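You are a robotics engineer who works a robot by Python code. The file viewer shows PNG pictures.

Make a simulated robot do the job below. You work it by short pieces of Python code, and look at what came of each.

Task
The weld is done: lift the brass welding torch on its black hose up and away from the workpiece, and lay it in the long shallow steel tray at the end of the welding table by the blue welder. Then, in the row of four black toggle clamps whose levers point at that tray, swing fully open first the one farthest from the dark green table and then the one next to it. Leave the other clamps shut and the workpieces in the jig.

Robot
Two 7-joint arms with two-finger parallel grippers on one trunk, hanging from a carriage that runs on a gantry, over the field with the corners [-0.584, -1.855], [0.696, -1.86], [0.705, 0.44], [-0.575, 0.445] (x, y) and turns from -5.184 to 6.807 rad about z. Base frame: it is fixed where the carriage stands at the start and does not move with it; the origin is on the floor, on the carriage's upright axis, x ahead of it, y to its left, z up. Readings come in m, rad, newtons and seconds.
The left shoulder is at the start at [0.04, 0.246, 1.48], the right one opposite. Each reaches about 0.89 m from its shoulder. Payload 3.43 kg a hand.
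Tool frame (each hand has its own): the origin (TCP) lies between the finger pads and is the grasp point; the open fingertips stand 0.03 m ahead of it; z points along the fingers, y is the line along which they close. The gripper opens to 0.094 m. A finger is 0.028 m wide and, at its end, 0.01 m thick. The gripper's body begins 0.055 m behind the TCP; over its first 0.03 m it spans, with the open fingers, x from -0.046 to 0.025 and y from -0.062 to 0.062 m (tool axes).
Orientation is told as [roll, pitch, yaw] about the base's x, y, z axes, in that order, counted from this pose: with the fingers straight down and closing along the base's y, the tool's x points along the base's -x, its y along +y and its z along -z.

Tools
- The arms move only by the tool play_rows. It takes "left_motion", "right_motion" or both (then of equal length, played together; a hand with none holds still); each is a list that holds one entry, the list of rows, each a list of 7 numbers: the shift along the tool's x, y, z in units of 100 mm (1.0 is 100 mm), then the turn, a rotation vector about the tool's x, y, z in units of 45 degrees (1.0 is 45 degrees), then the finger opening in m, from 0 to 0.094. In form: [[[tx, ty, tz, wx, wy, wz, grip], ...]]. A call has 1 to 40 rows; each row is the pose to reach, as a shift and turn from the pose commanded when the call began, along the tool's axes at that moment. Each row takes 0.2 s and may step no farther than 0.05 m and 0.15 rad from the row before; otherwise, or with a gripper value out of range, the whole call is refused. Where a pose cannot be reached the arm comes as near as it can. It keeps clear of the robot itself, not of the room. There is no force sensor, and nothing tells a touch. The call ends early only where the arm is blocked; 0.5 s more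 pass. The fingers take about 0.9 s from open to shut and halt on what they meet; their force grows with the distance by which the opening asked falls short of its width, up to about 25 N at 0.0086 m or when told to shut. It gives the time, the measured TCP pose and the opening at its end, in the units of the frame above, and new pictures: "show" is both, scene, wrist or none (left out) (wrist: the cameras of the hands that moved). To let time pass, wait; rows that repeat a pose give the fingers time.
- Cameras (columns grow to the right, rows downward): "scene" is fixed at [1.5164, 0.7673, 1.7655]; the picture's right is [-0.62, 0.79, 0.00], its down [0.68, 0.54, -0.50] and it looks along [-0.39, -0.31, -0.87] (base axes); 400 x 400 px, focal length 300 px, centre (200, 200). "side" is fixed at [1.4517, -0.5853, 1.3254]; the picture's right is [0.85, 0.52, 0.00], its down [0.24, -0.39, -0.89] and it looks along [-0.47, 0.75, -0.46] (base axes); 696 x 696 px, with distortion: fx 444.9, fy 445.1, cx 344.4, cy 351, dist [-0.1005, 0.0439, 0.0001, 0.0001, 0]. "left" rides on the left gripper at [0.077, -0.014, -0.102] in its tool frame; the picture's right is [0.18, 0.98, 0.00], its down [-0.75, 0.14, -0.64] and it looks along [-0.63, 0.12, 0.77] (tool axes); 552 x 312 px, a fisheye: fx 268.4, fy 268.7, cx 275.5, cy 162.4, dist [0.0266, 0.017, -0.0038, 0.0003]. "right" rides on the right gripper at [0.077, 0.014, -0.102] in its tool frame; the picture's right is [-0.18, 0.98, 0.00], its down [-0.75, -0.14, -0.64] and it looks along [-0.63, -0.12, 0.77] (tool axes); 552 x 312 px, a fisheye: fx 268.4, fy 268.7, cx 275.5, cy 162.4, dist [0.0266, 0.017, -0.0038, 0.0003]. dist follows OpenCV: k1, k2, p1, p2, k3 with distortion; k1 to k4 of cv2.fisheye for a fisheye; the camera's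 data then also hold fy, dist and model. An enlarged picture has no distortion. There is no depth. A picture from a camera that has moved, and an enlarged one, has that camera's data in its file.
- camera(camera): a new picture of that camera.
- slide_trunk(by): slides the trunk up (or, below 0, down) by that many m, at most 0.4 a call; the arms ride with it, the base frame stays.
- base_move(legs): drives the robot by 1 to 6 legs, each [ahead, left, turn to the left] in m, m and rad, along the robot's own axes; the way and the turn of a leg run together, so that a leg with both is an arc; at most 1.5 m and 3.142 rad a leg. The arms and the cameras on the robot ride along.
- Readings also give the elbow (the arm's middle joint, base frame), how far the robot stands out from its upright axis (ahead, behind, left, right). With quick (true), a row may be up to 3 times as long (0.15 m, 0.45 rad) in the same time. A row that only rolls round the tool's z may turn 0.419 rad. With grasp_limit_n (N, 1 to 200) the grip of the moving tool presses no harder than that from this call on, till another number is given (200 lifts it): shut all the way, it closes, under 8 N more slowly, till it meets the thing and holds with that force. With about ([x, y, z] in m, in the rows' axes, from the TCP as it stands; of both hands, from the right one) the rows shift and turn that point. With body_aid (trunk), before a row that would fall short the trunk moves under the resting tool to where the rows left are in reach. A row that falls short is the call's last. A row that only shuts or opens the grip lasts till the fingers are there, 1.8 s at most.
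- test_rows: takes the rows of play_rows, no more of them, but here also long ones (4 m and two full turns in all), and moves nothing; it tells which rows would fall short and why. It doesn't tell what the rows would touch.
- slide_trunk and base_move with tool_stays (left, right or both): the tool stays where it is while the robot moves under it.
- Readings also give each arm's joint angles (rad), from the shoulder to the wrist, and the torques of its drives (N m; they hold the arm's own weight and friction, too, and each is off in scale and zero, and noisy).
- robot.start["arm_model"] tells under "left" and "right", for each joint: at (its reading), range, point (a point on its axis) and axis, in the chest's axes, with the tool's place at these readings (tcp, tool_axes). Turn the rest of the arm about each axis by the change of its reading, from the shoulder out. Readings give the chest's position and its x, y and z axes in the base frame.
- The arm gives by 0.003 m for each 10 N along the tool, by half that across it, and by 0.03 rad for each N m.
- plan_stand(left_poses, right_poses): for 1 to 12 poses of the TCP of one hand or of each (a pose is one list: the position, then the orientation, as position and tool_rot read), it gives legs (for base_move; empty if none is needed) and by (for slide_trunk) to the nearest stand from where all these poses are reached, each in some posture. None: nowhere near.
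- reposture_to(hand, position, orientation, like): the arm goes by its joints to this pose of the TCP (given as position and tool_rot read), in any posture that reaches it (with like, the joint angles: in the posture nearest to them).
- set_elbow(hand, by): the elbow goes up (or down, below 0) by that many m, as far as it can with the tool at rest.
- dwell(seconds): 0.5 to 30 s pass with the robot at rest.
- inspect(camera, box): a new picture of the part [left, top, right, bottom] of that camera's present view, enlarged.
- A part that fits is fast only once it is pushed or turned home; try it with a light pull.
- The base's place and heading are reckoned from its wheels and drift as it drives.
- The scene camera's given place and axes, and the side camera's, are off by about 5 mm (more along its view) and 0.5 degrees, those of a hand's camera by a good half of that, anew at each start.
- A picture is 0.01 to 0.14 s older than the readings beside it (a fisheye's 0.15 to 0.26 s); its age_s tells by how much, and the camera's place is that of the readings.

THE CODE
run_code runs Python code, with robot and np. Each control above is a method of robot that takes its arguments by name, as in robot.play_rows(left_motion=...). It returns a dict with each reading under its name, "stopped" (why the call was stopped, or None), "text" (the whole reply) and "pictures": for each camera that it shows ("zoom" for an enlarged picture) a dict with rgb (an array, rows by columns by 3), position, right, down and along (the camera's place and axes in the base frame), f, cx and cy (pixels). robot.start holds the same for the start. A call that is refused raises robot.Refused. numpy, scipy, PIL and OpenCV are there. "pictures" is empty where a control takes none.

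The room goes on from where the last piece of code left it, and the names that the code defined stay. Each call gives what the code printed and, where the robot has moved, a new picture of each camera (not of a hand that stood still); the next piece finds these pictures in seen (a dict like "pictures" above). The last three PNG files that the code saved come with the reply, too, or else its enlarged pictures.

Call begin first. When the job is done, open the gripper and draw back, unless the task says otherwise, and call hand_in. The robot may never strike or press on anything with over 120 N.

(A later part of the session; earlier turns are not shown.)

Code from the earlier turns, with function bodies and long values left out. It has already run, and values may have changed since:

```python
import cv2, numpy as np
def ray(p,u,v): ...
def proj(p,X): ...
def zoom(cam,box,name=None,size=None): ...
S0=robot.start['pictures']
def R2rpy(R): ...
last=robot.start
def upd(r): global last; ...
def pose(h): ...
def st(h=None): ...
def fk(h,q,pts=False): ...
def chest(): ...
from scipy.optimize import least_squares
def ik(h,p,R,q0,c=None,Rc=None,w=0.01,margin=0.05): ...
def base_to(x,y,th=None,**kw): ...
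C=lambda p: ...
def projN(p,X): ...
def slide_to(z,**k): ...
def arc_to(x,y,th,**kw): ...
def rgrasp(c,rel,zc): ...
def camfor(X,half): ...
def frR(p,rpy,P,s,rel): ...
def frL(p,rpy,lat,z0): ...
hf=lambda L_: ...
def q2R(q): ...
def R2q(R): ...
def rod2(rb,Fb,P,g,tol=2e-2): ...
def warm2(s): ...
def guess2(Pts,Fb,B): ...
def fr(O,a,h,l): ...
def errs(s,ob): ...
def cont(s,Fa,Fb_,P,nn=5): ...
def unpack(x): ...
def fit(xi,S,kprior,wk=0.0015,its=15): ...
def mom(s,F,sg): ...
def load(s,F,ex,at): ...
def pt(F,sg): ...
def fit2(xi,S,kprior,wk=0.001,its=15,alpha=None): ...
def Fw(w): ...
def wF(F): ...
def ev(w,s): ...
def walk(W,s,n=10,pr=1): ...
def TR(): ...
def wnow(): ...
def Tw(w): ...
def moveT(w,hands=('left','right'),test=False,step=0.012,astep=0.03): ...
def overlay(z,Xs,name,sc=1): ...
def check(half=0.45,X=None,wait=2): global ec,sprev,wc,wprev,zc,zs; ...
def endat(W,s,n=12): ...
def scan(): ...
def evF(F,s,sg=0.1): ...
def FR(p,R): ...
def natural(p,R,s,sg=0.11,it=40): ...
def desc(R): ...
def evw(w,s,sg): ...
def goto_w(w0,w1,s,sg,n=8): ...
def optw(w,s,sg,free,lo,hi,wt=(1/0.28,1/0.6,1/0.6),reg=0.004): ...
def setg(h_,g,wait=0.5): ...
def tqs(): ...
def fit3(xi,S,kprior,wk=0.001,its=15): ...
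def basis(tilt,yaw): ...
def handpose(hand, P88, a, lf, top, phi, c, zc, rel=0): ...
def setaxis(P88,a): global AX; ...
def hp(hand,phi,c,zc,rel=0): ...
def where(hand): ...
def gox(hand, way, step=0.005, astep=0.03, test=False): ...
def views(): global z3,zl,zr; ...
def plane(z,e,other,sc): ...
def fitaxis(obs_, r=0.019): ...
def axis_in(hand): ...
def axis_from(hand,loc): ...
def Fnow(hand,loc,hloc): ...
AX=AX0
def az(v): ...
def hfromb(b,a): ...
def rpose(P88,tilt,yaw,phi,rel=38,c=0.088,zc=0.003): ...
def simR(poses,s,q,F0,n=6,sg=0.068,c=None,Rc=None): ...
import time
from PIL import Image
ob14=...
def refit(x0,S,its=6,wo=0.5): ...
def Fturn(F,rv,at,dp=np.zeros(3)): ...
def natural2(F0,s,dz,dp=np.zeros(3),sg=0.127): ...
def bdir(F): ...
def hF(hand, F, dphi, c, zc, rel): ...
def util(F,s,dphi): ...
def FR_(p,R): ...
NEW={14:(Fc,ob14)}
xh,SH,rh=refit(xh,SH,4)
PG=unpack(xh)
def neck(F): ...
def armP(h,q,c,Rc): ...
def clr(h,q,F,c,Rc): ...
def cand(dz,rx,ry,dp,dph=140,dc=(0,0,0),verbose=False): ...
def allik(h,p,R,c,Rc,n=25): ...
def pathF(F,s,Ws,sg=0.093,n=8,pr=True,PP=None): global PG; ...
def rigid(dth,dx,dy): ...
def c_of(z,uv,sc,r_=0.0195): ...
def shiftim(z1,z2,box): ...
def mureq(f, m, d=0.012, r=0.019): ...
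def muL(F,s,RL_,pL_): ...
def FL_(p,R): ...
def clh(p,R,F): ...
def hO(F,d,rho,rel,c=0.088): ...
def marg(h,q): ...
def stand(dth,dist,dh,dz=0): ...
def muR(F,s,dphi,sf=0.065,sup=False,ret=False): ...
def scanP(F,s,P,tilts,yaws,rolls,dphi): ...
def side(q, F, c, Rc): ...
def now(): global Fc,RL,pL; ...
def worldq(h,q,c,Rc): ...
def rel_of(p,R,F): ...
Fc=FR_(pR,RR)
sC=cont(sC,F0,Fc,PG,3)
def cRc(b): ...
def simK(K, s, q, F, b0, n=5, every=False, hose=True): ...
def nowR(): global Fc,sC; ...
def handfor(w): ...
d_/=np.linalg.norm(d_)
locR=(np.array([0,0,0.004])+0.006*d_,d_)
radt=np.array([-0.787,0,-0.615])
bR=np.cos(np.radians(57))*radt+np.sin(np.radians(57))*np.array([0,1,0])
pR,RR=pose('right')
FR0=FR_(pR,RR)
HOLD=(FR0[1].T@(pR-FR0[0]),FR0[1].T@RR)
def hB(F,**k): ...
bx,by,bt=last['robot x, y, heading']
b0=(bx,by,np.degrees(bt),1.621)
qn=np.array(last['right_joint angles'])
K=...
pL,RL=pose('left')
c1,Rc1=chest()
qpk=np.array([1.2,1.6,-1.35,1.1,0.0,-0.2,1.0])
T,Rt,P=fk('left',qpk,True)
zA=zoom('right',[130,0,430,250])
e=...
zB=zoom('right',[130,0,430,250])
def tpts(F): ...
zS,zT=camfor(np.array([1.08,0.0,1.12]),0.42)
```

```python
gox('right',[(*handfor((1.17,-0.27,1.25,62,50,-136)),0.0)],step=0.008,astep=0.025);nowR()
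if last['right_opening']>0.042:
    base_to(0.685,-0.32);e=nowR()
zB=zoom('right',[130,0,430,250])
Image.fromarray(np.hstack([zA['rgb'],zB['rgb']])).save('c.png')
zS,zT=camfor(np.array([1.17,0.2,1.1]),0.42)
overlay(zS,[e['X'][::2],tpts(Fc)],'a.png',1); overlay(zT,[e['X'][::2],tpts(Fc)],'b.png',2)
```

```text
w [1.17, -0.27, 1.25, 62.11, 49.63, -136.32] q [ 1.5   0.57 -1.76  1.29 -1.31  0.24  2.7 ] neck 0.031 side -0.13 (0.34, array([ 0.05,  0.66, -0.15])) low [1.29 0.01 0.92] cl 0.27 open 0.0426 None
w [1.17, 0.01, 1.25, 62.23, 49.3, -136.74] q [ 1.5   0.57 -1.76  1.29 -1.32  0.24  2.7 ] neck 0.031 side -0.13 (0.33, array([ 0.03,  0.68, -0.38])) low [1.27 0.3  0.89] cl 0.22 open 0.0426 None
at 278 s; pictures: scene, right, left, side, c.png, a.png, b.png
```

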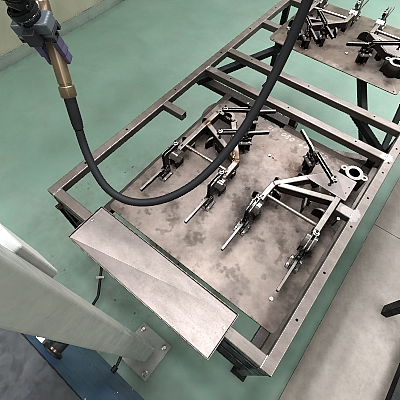

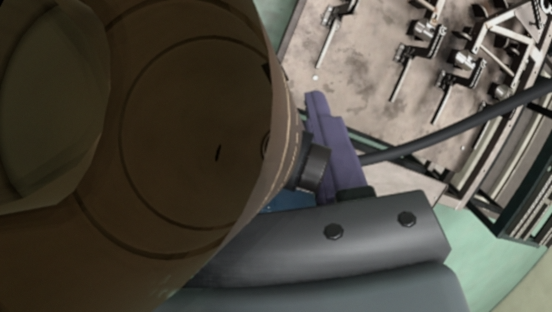

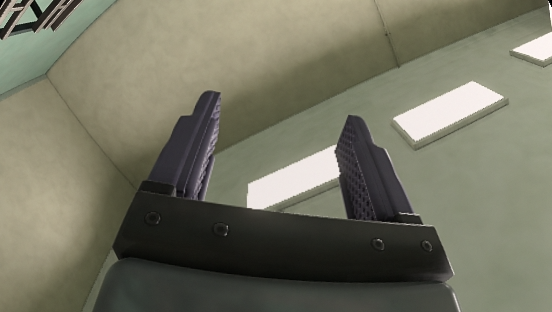

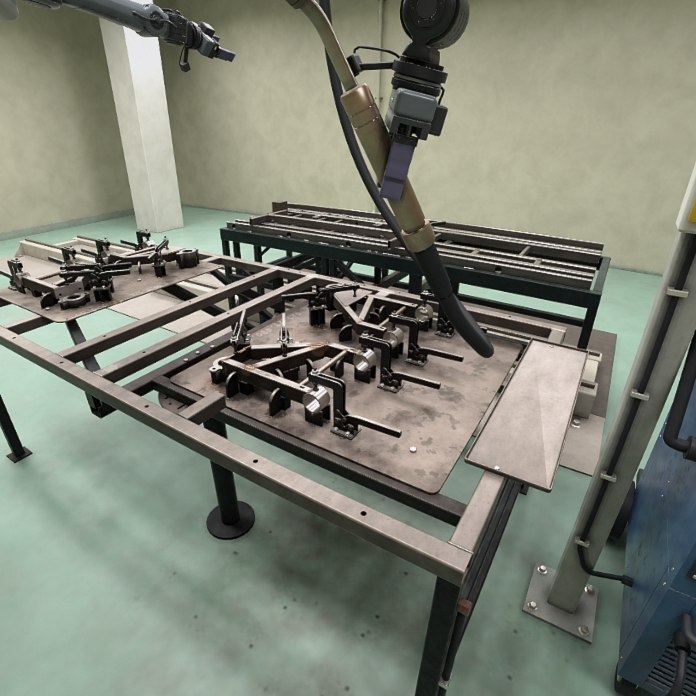

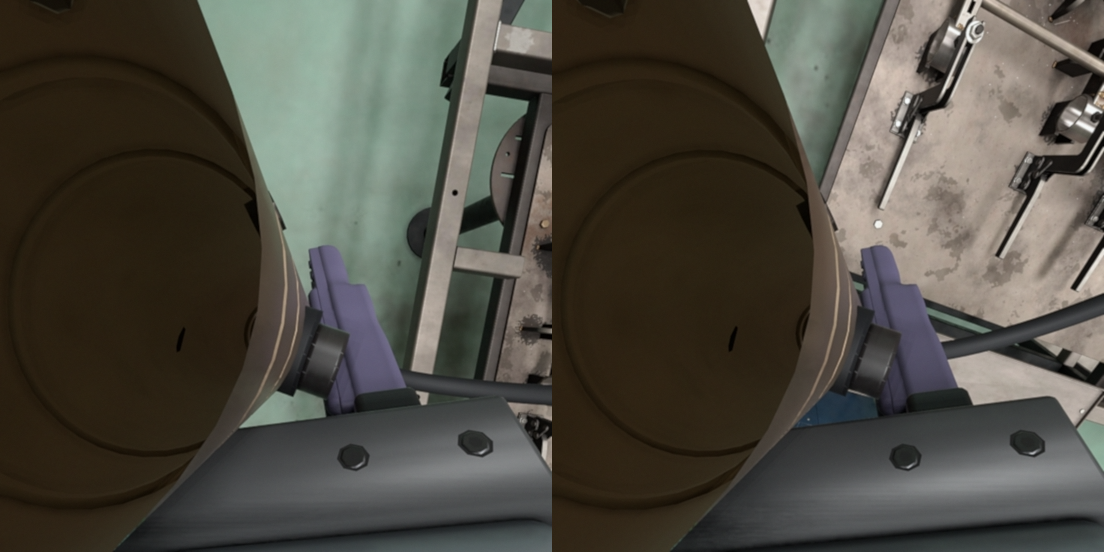

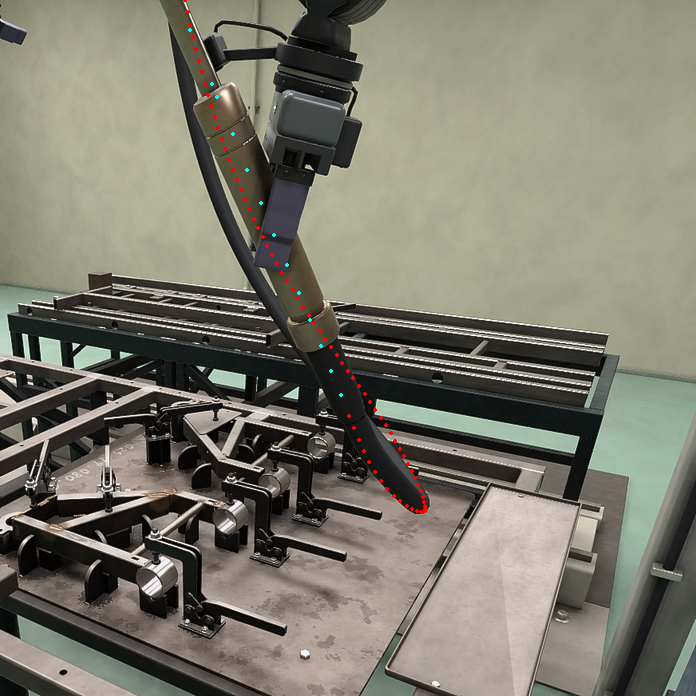

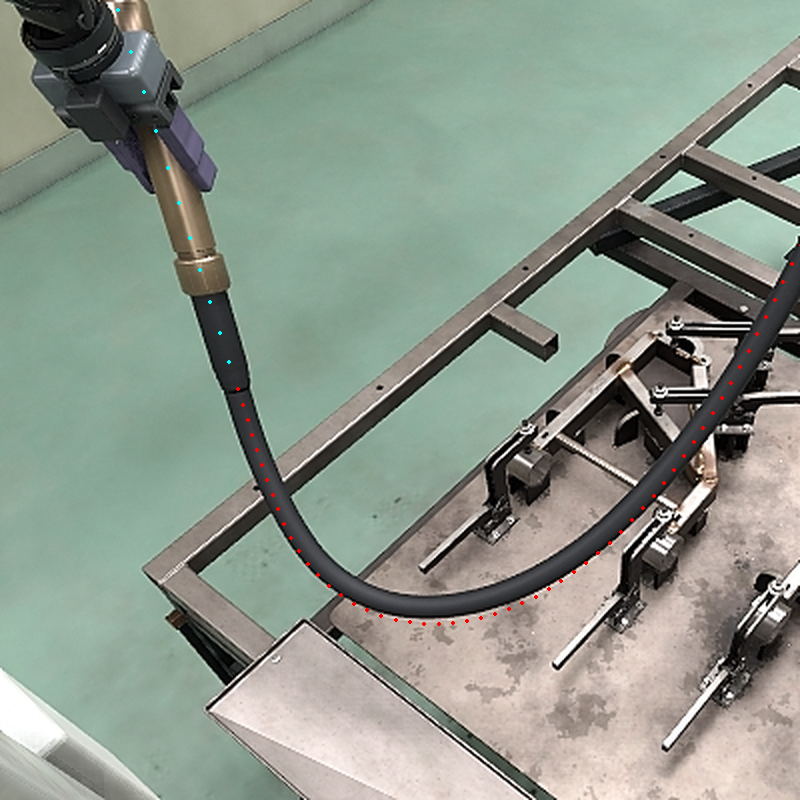

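```python
base_to(0.685,-0.05);e=nowR()
if last['right_opening']>0.042:
    gox('right',[(*handfor((1.26,0.27,1.24,54,50,-142)),0.0)],step=0.008,astep=0.025);e=nowR()
zB=zoom('right',[130,0,430,250])
Image.fromarray(np.hstack([zA['rgb'],zB['rgb']])).save('c.png')
zS,zT=camfor(np.array([1.25,0.3,1.17]),0.45)
overlay(zS,[e['X'][::2],tpts(Fc)],'a.png',1); overlay(zT,[e['X'][::2],tpts(Fc)],'b.png',2);st()
```

```text
w [1.17, 0.28, 1.25, 62.19, 49.18, -136.89] q [ 1.5   0.58 -1.76  1.3  -1.32  0.24  2.71] neck 0.031 side -0.13 (0.33, array([-0.01,  0.67, -0.44])) low [1.25 0.57 0.89] cl 0.21 open 0.0426 None
w [1.26, 0.27, 1.24, 54.11, 49.98, -141.88] q [ 1.52  0.62 -1.82  1.15 -1.25  0.18  2.43] neck 0.031 side -0.07 (0.36, array([-0.04,  0.8 , -0.37])) low [1.36 0.59 0.93] cl 0.29 open 0.0427 None
left pos [0.2261 0.8825 1.5573] rpy [ 1.392 -0.89   0.235] open 0.0714 
  q [0.881, 1.599, -1.035, 1.093, -0.003, -0.197, 1.011] tq [9.17, 15.29, 9.13, -1.04, 2.09, -0.14, -0.11] elb [0.242, 0.3362, 1.6202]
right pos [1.2569 0.2627 1.2547] rpy [0.111 0.054 0.654] open 0.0427 
  q [1.515, 0.623, -1.817, 1.148, -1.246, 0.183, 2.428] tq [34.94, -0.45, 12.4, -1.15, 0.83, 0.55, -0.09] elb [1.2141, -0.0199, 1.5959]
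  t 283.0 base [0.6813, -0.0515, 0.958] chest [0.6822, -0.0523, 1.6203] stopped None
at 283 s; pictures: scene, right, left, side, c.png, a.png, b.png
```

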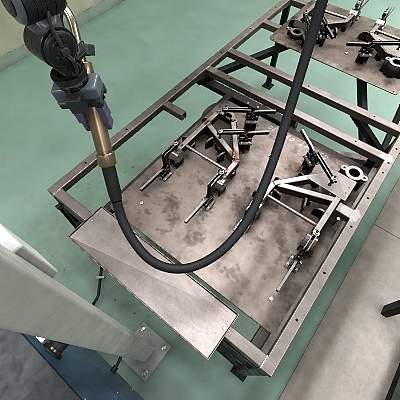

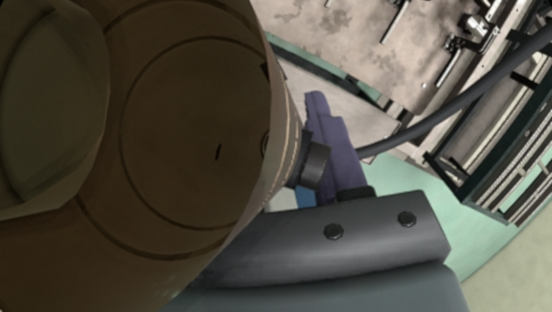

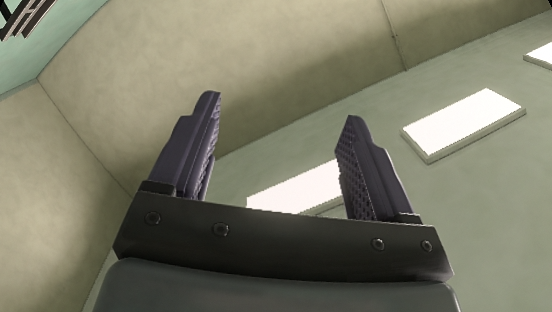

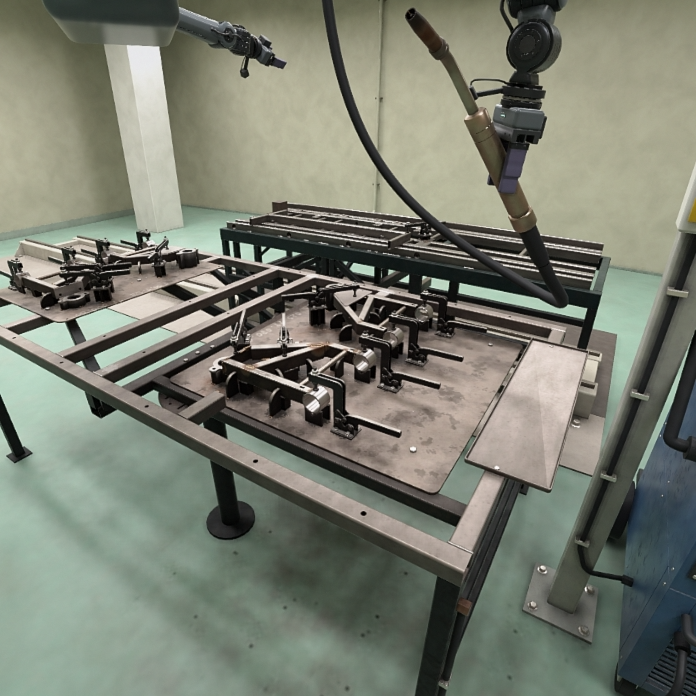

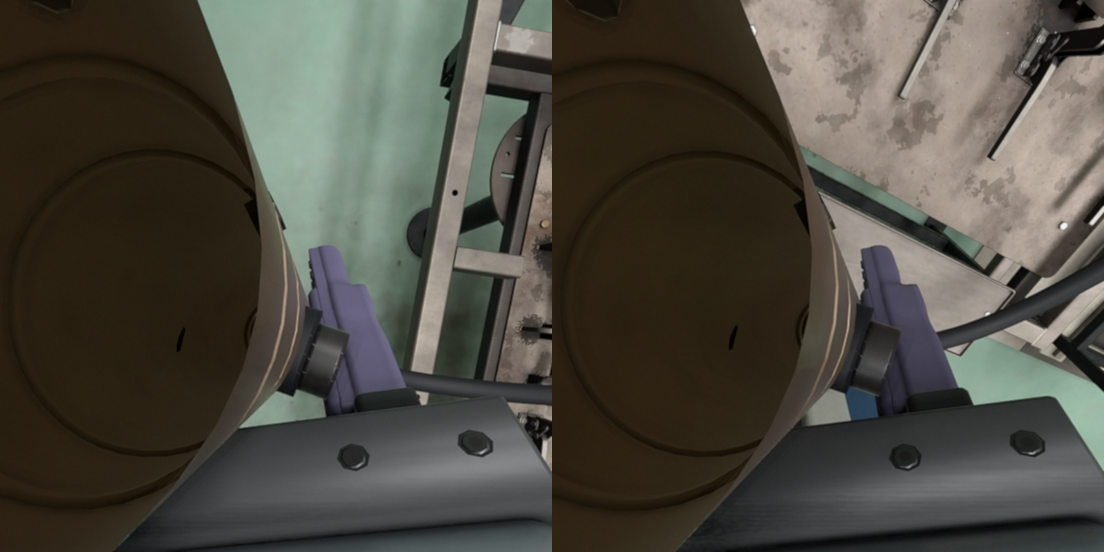

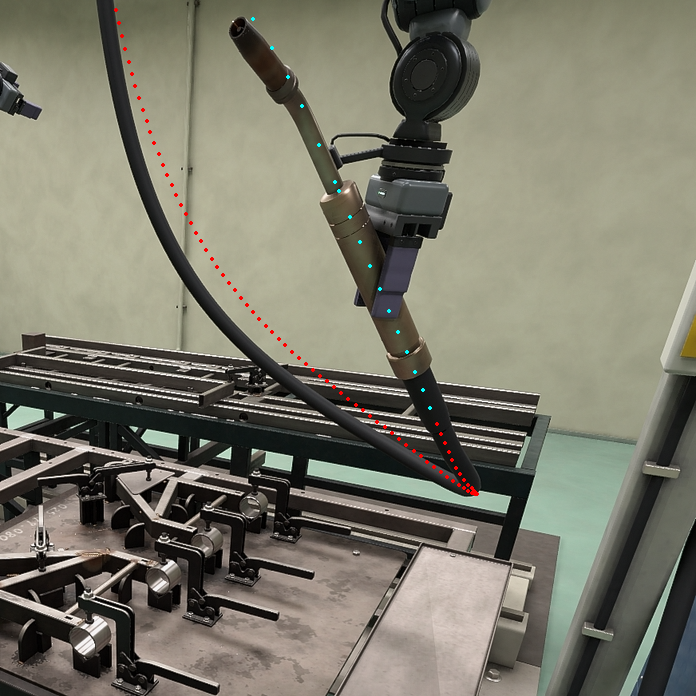

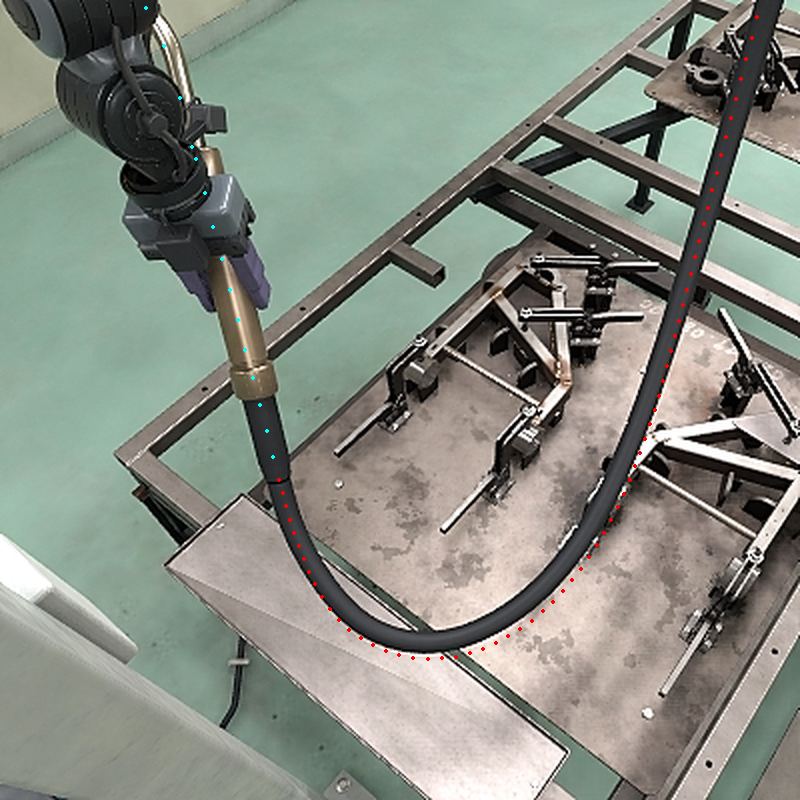

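```python
zt=zoom('side',[380,0,620,240]);overlay(zt,[tpts(Fc)],'a.png',1.4)
zg=zoom('side',[465,100,565,200],'b.png')
zt2=C(zoom('scene',[40,0,160,120]));overlay(zt2,[tpts(Fc)],'c.png',2)
```

```text
at 283 s; pictures: a.png, b.png, c.png
```

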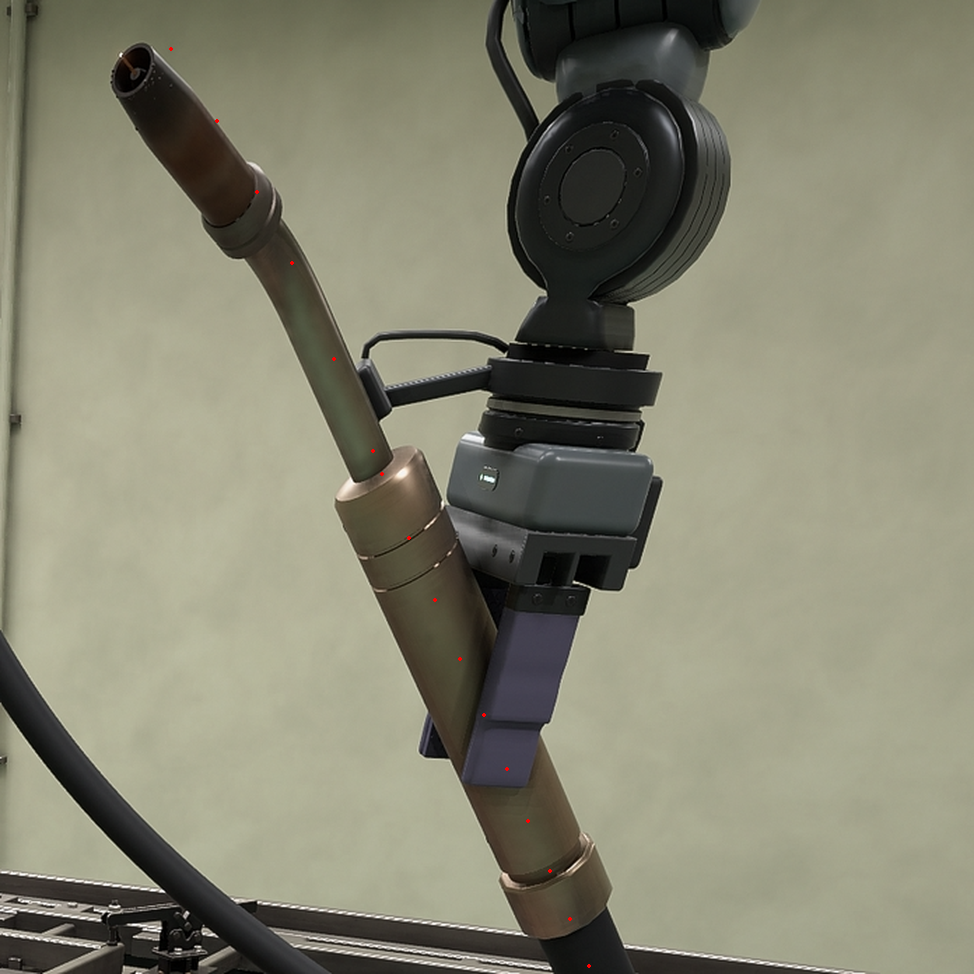

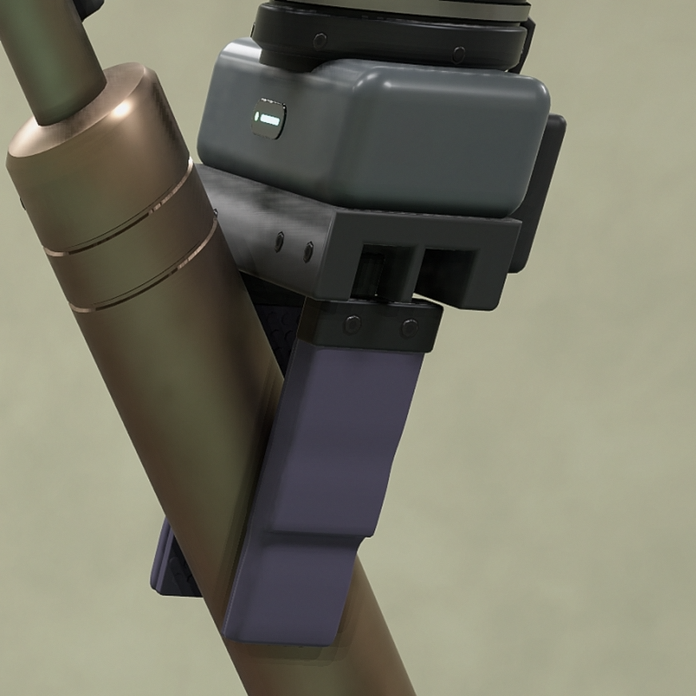

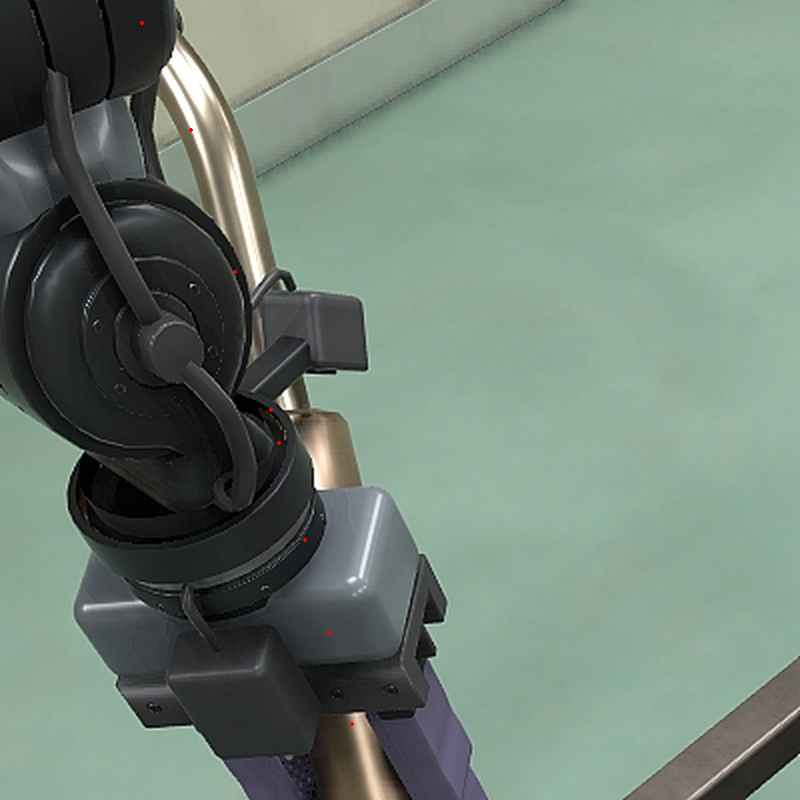

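```python
def fitT(F,obs,lines=()):
    # obs: (picture, uv, along, offset along l); lines: (picture, uv) lying on the axis
    at=pt(F,0.07)
    def Fx(x): return Fturn(F,F[1]@x[:3],at,F[1]@x[3:])
    def f(x):
        G=Fx(x);r=[]
        for z,uv,s_,o in obs:
            X=pt(G,s_)+o*G[1][:,0];o_,d=ray(z,*uv);v=X-o_;r+=list(v-d*(v@d))
        for z,uv in lines:
            o_,d=ray(z,*uv);n_=np.cross(d,G[1][:,2]);r.append((pt(G,0.07)-o_)@n_/np.linalg.norm(n_))
        return np.r_[r,x[:3]*np.array([0.02,0.02,0.005]),x[3:]*np.array([1,1,0.3])]
    s=least_squares(f,np.zeros(6));print('rot',np.degrees(s.x[:3]).round(1),'shift',s.x[3:].round(4),'res',s.fun[:-6].round(3));return Fx(s.x)
def sethold(F):
    global locR,bR,HOLD,Fc,sC
    pR,RR=pose('right');locR=(RR.T@(pt(F,0.081)-pR),RR.T@F[1][:,2]);bR=RR.T@bdir(F);HOLD=(F[1].T@(pR-F[0]),F[1].T@RR);sC=cont(sC,Fc,F,PG,3);Fc=F
    axis_from('right',locR);ph=where('right');b_=bdir(F);print('button from hand %.1f'%(np.degrees(np.arctan2(b_@AX[2],b_@AX[3]))-ph),wF(F).round(3))
s14=1.4
Fn=fitT(Fc,[(zt,(133/s14,70/s14),-0.246,0.077),(zt,(378/s14,474/s14),-0.05,0),(zt,(556/s14,890/s14),0.171,0),(zT,(254/2,381/2),0.171,0),(zT,(279/2,481/2),0.288,0),(zS,(436,421),0.288,0)],[(zt2,(281/2,350/2)),(zt2,(356/2,750/2)),(zt,(438/s14,620/s14))])
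sethold(Fn)
ob15=[(zS,np.array([(452,450),(468,483),(420,470),(370,435),(320,404),(270,372),(220,320),(180,260),(150,200),(128,130),(112,50)],float)),
      (zT,np.array([(290,520),(310,570),(350,618),(400,640),(450,641),(500,622),(550,585),(600,520),(640,435),(675,330),(705,225),(735,120),(760,20)],float)/2)]
NEW[15]=(Fc,ob15);SH[15]=sC;t0=time.time()
xh,SH,rh=refit(xh,SH,6,wo=0.35);PG=unpack(xh);sC=SH[15];print(PG,time.time()-t0);print(errs(sC,ob15).round(3),errs(SH[14],ob14).round(3));e=nowR()
```

```text
rot [ 1.  -1.9 -0.1] shift [0.0009 0.0021 0.0066] res [-0.005 -0.004  0.01  -0.003 -0.001 -0.001 -0.002  0.     0.004  0.001
  0.003 -0.003  0.     0.006 -0.004  0.006 -0.    -0.004  0.008 -0.002
  0.001]
right phi -10.8 rel 50.2 c 0.0782 y 0.0002 zc 0.0076 skew 3.6
button from hand 52.6 [   1.262    0.271    1.234   52.185   51.414 -140.795]
{'L': np.float64(1.678792290175214), 'B': np.float64(0.04661415812216401), 'C': np.float64(0.5430462271414924), 'anc': array([0.6974, 0.4975, 1.9583]), 'phi': np.float64(1.2897608251821082), 'k1': array([ 1.3431,  1.5518, -2.5741, -2.4107, -2.6846, -1.1221, -0.0726,
        0.3284,  1.148 ]), 'k2': array([-0.9069, -8.3961, -6.2715, -5.2714, -0.4664, -0.1765,  0.4637,
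        0.122 ,  0.3862])} 29.321282863616943
[ 0.001 -0.001  0.003 -0.001  0.     0.008  0.004  0.002  0.005  0.003
 -0.002 -0.005 -0.     0.001  0.004  0.006  0.008  0.005  0.002 -0.
 -0.004 -0.007 -0.01  -0.004] [-0.001  0.005  0.003 -0.001 -0.004 -0.004 -0.001 -0.001  0.001  0.002
  0.003  0.001 -0.002 -0.003 -0.01  -0.015 -0.011 -0.003 -0.001 -0.001
 -0.     0.003  0.005  0.007]
w [1.26, 0.27, 1.23, 52.18, 51.41, -140.8] q [ 1.52  0.62 -1.82  1.15 -1.25  0.18  2.43] neck 0.036 side -0.07 (0.37, array([-0.08,  0.65, -0.4 ])) low [1.33 0.59 0.93] cl 0.27 open 0.0427 None
at 283 s; pictures: none, as the robot has not moved
```

```python
bx,by,bt=last['robot x, y, heading'];b0=(bx,by,np.degrees(bt),1.62);qn=np.array(last['right_joint angles'])
K=[(None,(0.685,0.07,55,1.52)),((1.31,0.40,1.06,40,56,-145),None),(None,(0.685,0.07,55,1.44)),((1.35,0.45,0.93,27,70,-145),(0.685,0.07,62,1.36)),((1.38,0.49,0.83,17,84,-143),(0.685,0.07,62,1.25)),((1.38,0.5,0.79,12,86,-143),(0.685,0.07,62,1.2)),((1.38,0.5,0.755,4,86,-148),(0.685,0.07,62,1.16)),((1.375,0.5,0.745,2,86,-160),(0.685,0.07,62,1.16))]
r1=simK(K,sC,qn,Fc,b0,n=4)
for ro in(-140,-155,-172): pathF(r1[2],r1[0],[(1.375,0.5,0.742,1,86,ro)])
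for r_ in[(0.685,0.07,62,1.16),(0.685,0.12,62,1.16),(0.685,0.07,75,1.16),(0.685,0.07,70,1.25)]:
    c,Rc=cRc(r_);q,e1,e2=ik('right',*hB(r1[2]),r1[1],c,Rc);print(r_,q.round(2),round(e1*5+e2,3),armP('right',q,c,Rc)[3:].round(2).tolist())
```

```text
[1.27, 0.39, 1.13, 52.18, 51.52, -140.8] [0.68, 0.07, 55.0, 1.52] 
     q [ 1.5  0.6 -1.8  1.1 -1.2  0.2  2.4] err 0.000 neck 0.036 side -0.07 tip-chest 0.49 mu 0.39 [-0.09  0.65 -0.24] hose 0.22 robot 0.43 [1.34 0.68 0.86]
[1.31, 0.4, 1.06, 40.0, 56.0, -145.0] [0.68, 0.07, 55.0, 1.52] 
     q [ 1.4  0.7 -1.9  1.1 -0.9  0.   2.2] err 0.000 neck 0.036 side -0.03 tip-chest 0.52 mu 0.44 [-0.06  0.78 -0.1 ] hose 0.22 robot 0.43 [1.41 0.7  0.85]
[1.31, 0.4, 0.98, 40.0, 56.0, -145.0] [0.68, 0.07, 55.0, 1.44] 
     q [ 1.4  0.7 -1.9  1.1 -0.9  0.   2.2] err 0.000 neck 0.036 side -0.03 tip-chest 0.52 mu 0.39 [-0.04  0.7   0.09] hose 0.22 robot 0.43 [1.42 0.66 0.79]
[1.35, 0.45, 0.93, 27.0, 70.0, -145.0] [0.68, 0.07, 62.0, 1.36] 
     q [ 1.4  0.9 -1.9  1.2 -0.7  0.1  2. ] err 0.000 neck 0.036 side 0.04 tip-chest 0.62 mu 0.40 [-0.    0.79  0.01] hose 0.22 robot 0.43 [1.42 0.74 0.8 ]
[1.38, 0.49, 0.83, 17.0, 84.0, -143.0] [0.68, 0.07, 62.0, 1.25] 
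     q [ 1.4  0.8 -1.9  0.9 -0.5  0.4  1.7] err 0.000 neck 0.036 side 0.12 tip-chest 0.73 mu 0.41 [0.05 0.77 0.  ] hose 0.22 robot 0.43 [1.4  0.77 0.75]
[1.38, 0.5, 0.79, 12.0, 86.0, -143.0] [0.68, 0.07, 62.0, 1.2] 
     q [ 1.3  0.8 -1.9  0.9 -0.4  0.4  1.7] err 0.000 neck 0.036 side 0.12 tip-chest 0.74 mu 0.42 [ 0.06  0.76 -0.  ] hose 0.22 robot 0.43 [1.39 0.77 0.74]
[1.38, 0.5, 0.76, 4.0, 86.0, -148.0] [0.68, 0.07, 62.0, 1.16] 
     q [ 1.3  0.9 -1.9  1.1 -0.2  0.3  1.6] err 0.000 neck 0.036 side 0.12 tip-chest 0.74 mu 0.47 [ 0.09  0.8  -0.  ] hose 0.22 robot 0.43 [1.4  0.75 0.74]
[1.38, 0.5, 0.74, 2.0, 86.0, -160.0] [0.68, 0.07, 62.0, 1.16] 
     q [ 1.3  0.9 -1.9  1.2 -0.1  0.   1.5] err 0.000 neck 0.036 side 0.13 tip-chest 0.74 mu 0.54 [0.13 0.77 0.16] hose 0.20 robot 0.43 [1.39 0.74 0.74]
(1.375, 0.5, 0.742, 1, 86, -140) up 0.38 lat 0.12 roll 0.06 Fh [-0.2 -0.2 -1. ] low [1.39 0.72 0.74] cl 0.23 mid [1.08 0.75 1.02] [0.88 0.6  1.25]
(1.375, 0.5, 0.742, 1, 86, -155) up 0.34 lat 0.13 roll 0.11 Fh [-0.3 -0.3 -0.9] low [1.39 0.73 0.74] cl 0.21 mid [1.06 0.75 1.01] [0.87 0.6  1.24]
(1.375, 0.5, 0.742, 1, 86, -172) up 0.28 lat 0.16 roll 0.17 Fh [-0.4 -0.3 -0.6] low [1.39 0.74 0.74] cl 0.18 mid [1.05 0.74 0.99] [0.87 0.6  1.24]
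(0.685, 0.07, 62, 1.16) [ 1.27  0.93 -1.9   1.17 -0.13  0.04  1.5 ] 0.0 [[1.25, 0.06, 1.08], [1.33, 0.28, 0.93], [1.35, 0.34, 0.88], [1.35, 0.38, 0.84]]
(0.685, 0.12, 62, 1.16) [ 1.27  1.07 -1.92  1.32 -0.09  0.01  1.47] 0.0 [[1.25, 0.06, 1.09], [1.33, 0.28, 0.93], [1.35, 0.34, 0.88], [1.35, 0.38, 0.84]]
(0.685, 0.07, 75, 1.16) [ 1.23  1.29 -1.93  1.38 -0.02 -0.02  1.53] 0.0 [[1.27, 0.07, 1.11], [1.34, 0.28, 0.93], [1.35, 0.34, 0.88], [1.35, 0.38, 0.84]]
(0.685, 0.07, 70, 1.25) [ 1.03  0.97 -1.9   1.02  0.11  0.07  1.55] 0.0 [[1.24, 0.1, 1.13], [1.33, 0.28, 0.93], [1.35, 0.34, 0.88], [1.35, 0.38, 0.84]]
at 283 s; pictures: none, as the robot has not moved
```

```python
bx,by,bt=last['robot x, y, heading']
arc_to(0.685,0.04,np.radians(63));e=nowR()
slide_to(1.52);e=nowR()
if last['right_opening']>0.042:
    gox('right',[(*handfor((1.31,0.42,1.07,41,60,-143)),0.0)],step=0.008,astep=0.025);e=nowR()
zB=zoom('right',[130,0,430,250])
Image.fromarray(np.hstack([zA['rgb'],zB['rgb']])).save('c.png')
zS,zT=camfor(np.array([1.3,0.45,1.0]),0.42)
overlay(zS,[e['X'][::2],tpts(Fc)],'a.png',1); overlay(zT,[e['X'][::2],tpts(Fc)],'b.png',2);st()
```

```text
w [1.21, 0.44, 1.23, 52.2, 58.96, -141.27] q [ 1.52  0.62 -1.82  1.15 -1.25  0.18  2.43] neck 0.036 side -0.07 (0.38, array([-0.09,  0.63, -0.44])) low [1.22 0.77 0.92] cl 0.20 open 0.0428 None
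w [1.21, 0.44, 1.14, 51.89, 59.18, -141.2] q [ 1.5   0.62 -1.82  1.14 -1.24  0.17  2.43] neck 0.035 side -0.07 (0.38, array([-0.07,  0.65, -0.33])) low [1.25 0.75 0.85] cl 0.16 open 0.0428 None
w [1.31, 0.42, 1.07, 41.29, 59.61, -142.96] q [ 1.36  0.72 -1.84  1.02 -0.95  0.1   2.19] neck 0.036 side -0.01 (0.43, array([-0.07,  0.77, -0.16])) low [1.39 0.72 0.85] cl 0.23 open 0.0428 None
left pos [0.1026 0.9005 1.457 ] rpy [ 1.394 -0.889  0.374] open 0.0714 
  q [2.447, 1.604, -2.574, 1.086, 0.005, -0.195, 0.96] tq [9.03, -18.51, 8.85, -0.55, 2.07, -0.09, -0.05] elb [0.1911, 0.3603, 1.5238]
right pos [1.3034 0.4053 1.0881] rpy [ 0.129 -0.137  0.824] open 0.0428 
  q [1.358, 0.723, -1.84, 1.021, -0.948, 0.096, 2.189] tq [33.22, 1.86, 11.39, -2.08, 1.38, -0.08, 0.09] elb [1.2228, 0.1077, 1.4675]
  t 291.4 base [0.6862, 0.0379, 1.104] chest [0.6844, 0.0371, 1.5353] stopped None
at 292 s; pictures: scene, right, left, side, c.png, a.png, b.png
```

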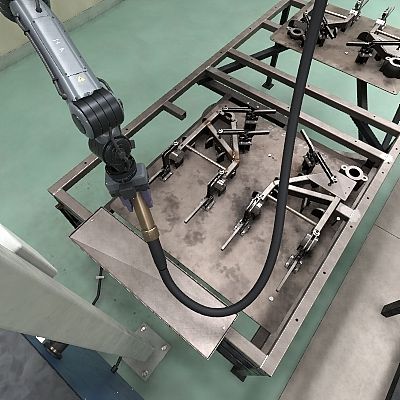

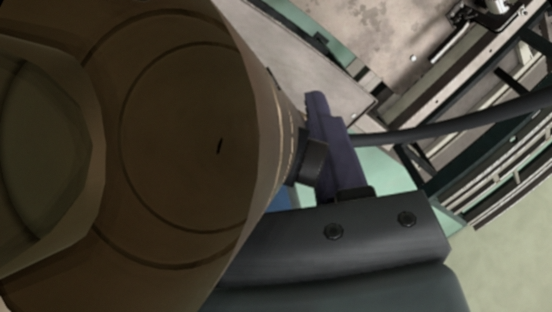

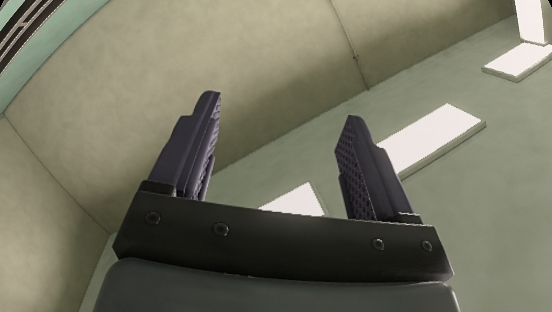

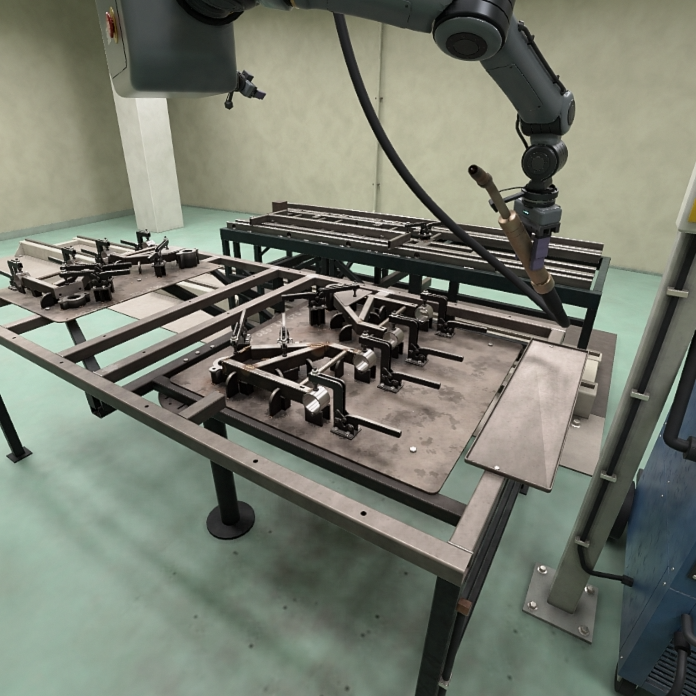

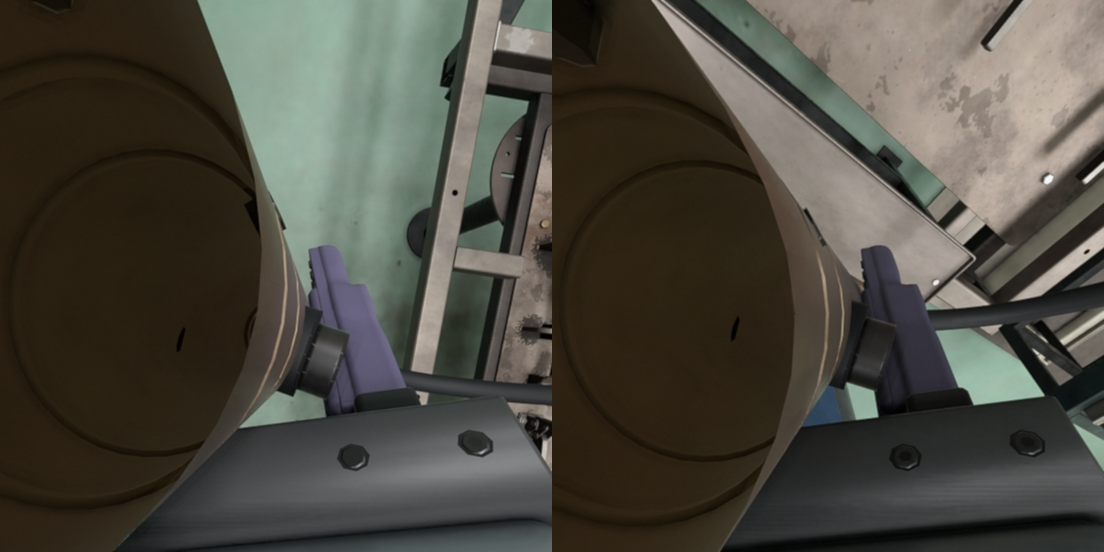

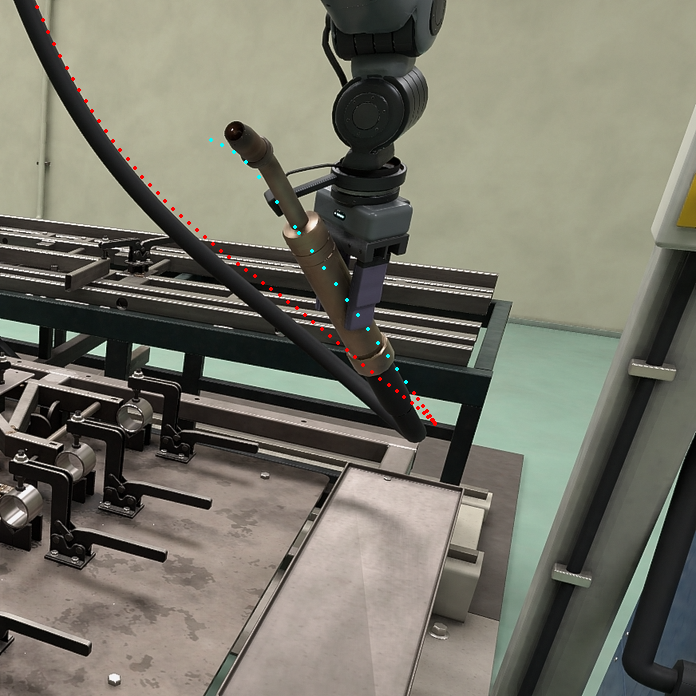

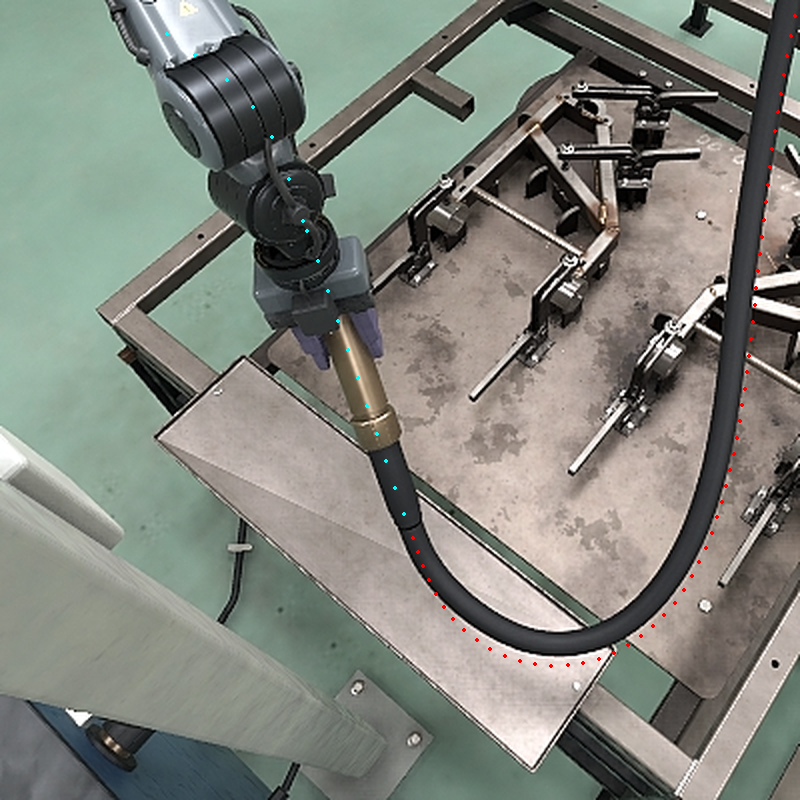

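```python
zg=zoom('side',[490,170,590,300],'a.png',1.3)
zr=zoom('right',[130,0,430,250],'b.png',1.5)
uv=proj(S0['scene'],pose('right')[0]);zt2=C(zoom('scene',[int(uv[0]-35),int(uv[1]-40),int(uv[0]+40),int(uv[1]+45)],'c.png',2));print(zg['rgb'].shape)
```

```text
(696, 696, 3)
at 292 s; pictures: a.png, b.png, c.png
```

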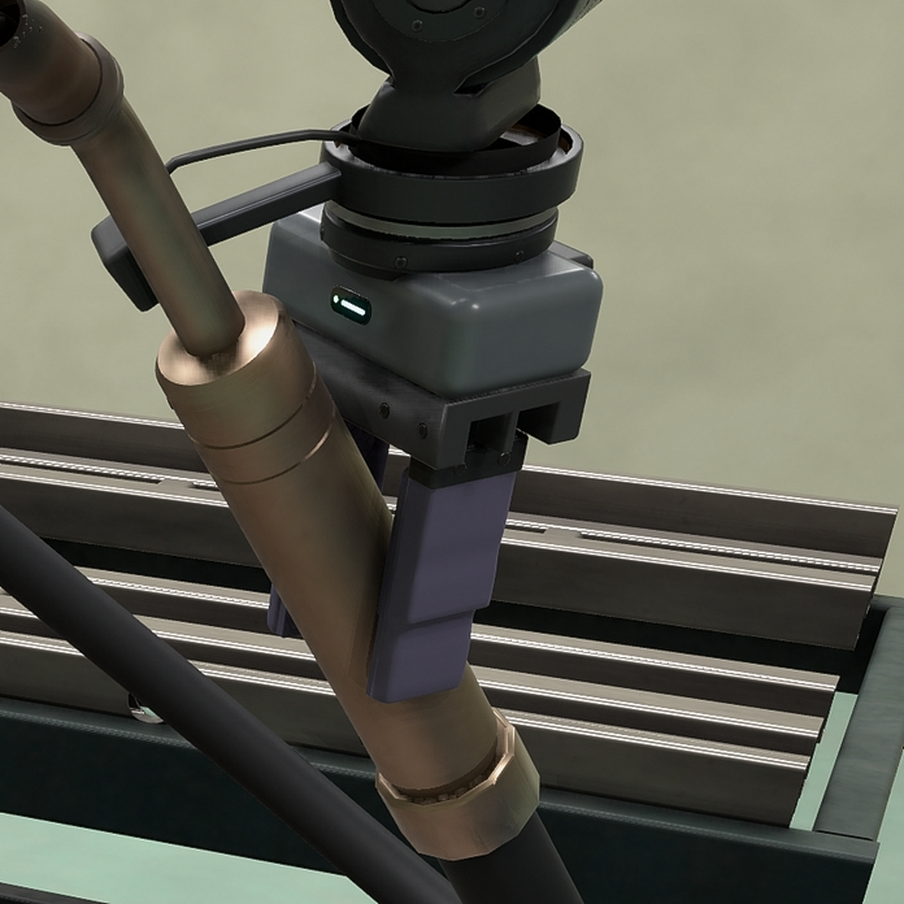

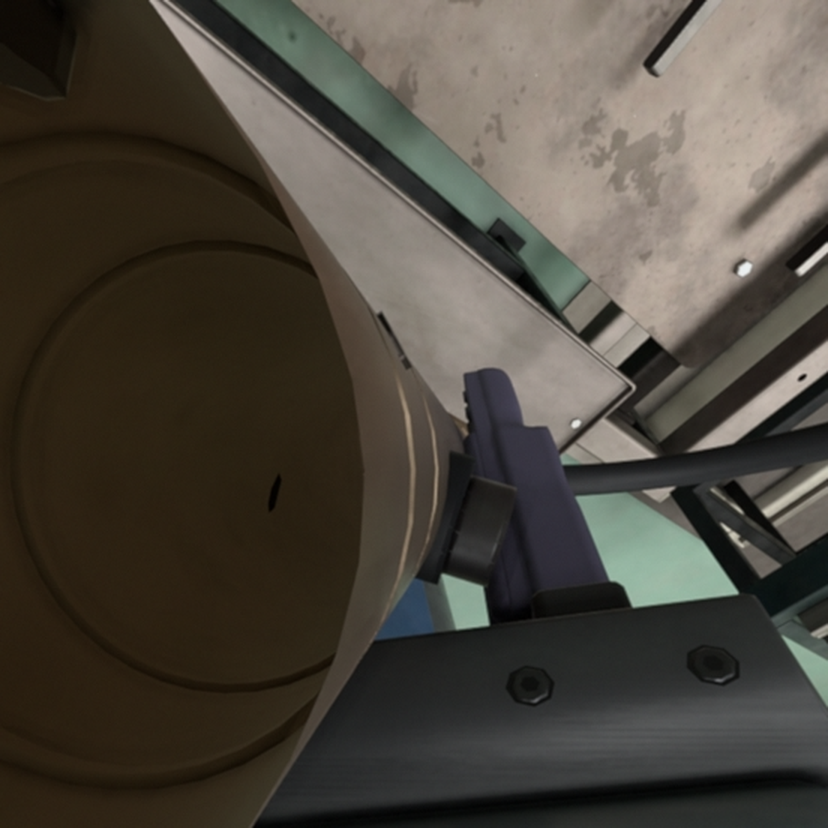

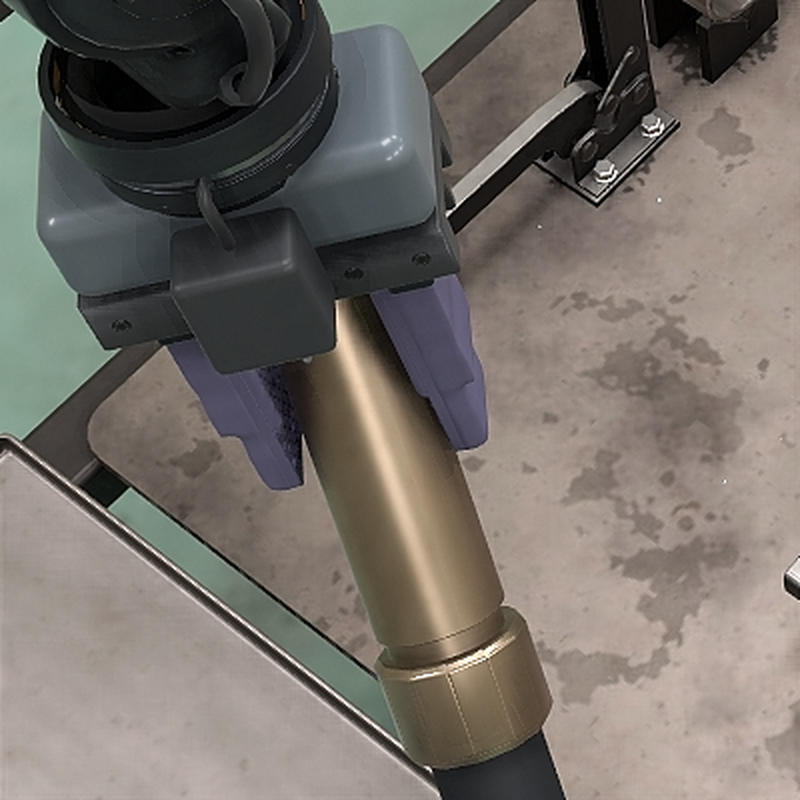

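```python
axis_from('right',locR);AXk=AX
pR,RR=pose('right')
print('right cam only, earlier edges');fitaxis([(zr,[(292,5),(455,445)],[(175,815),(415,585)],1.5,1.0)]);print(axis_in('right'));AX=AXk
print('right cam only, now');fitaxis([(zr,[(152,5),(450,418)],[(255,820),(415,585)],1.5,1.0)]);print(axis_in('right'));AX=AXk
# offsets of the fixed cameras against the hand: finger tip corners
tips=np.array([pR+RR@np.array([x,y,0.03]) for x in(0.014,-0.014) for y in(0.029,0.019,-0.019,-0.029)])
print((projN(zg,tips)*1.3).round());print((projN(zt2,tips)*2).round())
print('fixed cams');fitaxis([(zg,[(192,450),(378,760)],[(335,420),(495,715)],1.3,1.0),(zt2,[(305,450),(378,640)],[(455,450),(503,600)],2,1.0)]);print(axis_in('right'));AXf=AX
print('groove',c_of(zt2,(440,633),2),c_of(zg,(430,790),1.3))
overlay(zg,[tips],'a.png',1.3);overlay(zt2,[tips],'c.png',2)
```

```text
right cam only, earlier edges
shift [-0.0037  0.0004 -0.0363 -0.0046] res [ 0. -0.  0. -0.]
tilt 41.5 yaw 56.8
left phi -117.0 rel 35.7 c 2.3851 y -2.9585 zc 0.6303 skew -53.3
right phi -9.4 rel 50.1 c 0.0766 y -0.0030 zc 0.0057 skew 1.5
(array([-0.0073, -0.0027,  0.0145]), array([-0.6407,  0.0267,  0.7673]))
right cam only, now
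shift [-0.0008 -0.0047  0.0034 -0.0719] res [-0.  0.  0. -0.]
tilt 45.4 yaw 59.9
left phi -122.3 rel 35.7 c 1.5078 y -2.2314 zc 0.1180 skew -51.7
right phi -9.4 rel 54.3 c 0.0830 y -0.0013 zc 0.0139 skew 2.9
(array([-0.0029, -0.0011,  0.018 ]), array([-0.5813,  0.05  ,  0.8122]))
[[263. 621.]
 [281. 633.]
 [353. 680.]
 [372. 693.]
 [339. 604.]
 [357. 615.]
 [431. 661.]
 [451. 674.]]
[[474. 376.]
 [441. 384.]
 [313. 412.]
 [280. 420.]
 [481. 453.]
 [446. 461.]
 [316. 490.]
 [282. 497.]]
fixed cams
shift [ 0.0013 -0.0054  0.0065 -0.0755] res [-0.0001 -0.0003 -0.0002 -0.0003  0.0022 -0.0003  0.0021 -0.0003]
tilt 45.6 yaw 60.1
left phi -122.7 rel 35.8 c 1.4712 y -2.1994 zc 0.0986 skew -51.6
right phi -9.4 rel 54.5 c 0.0846 y 0.0007 zc 0.0159 skew 3.0
(array([-0.002 ,  0.0008,  0.0187]), array([-0.5778,  0.0521,  0.8145]))
groove (0.1489, -4.6) (0.1587, -150.5)
at 292 s; pictures: a.png, c.png
```

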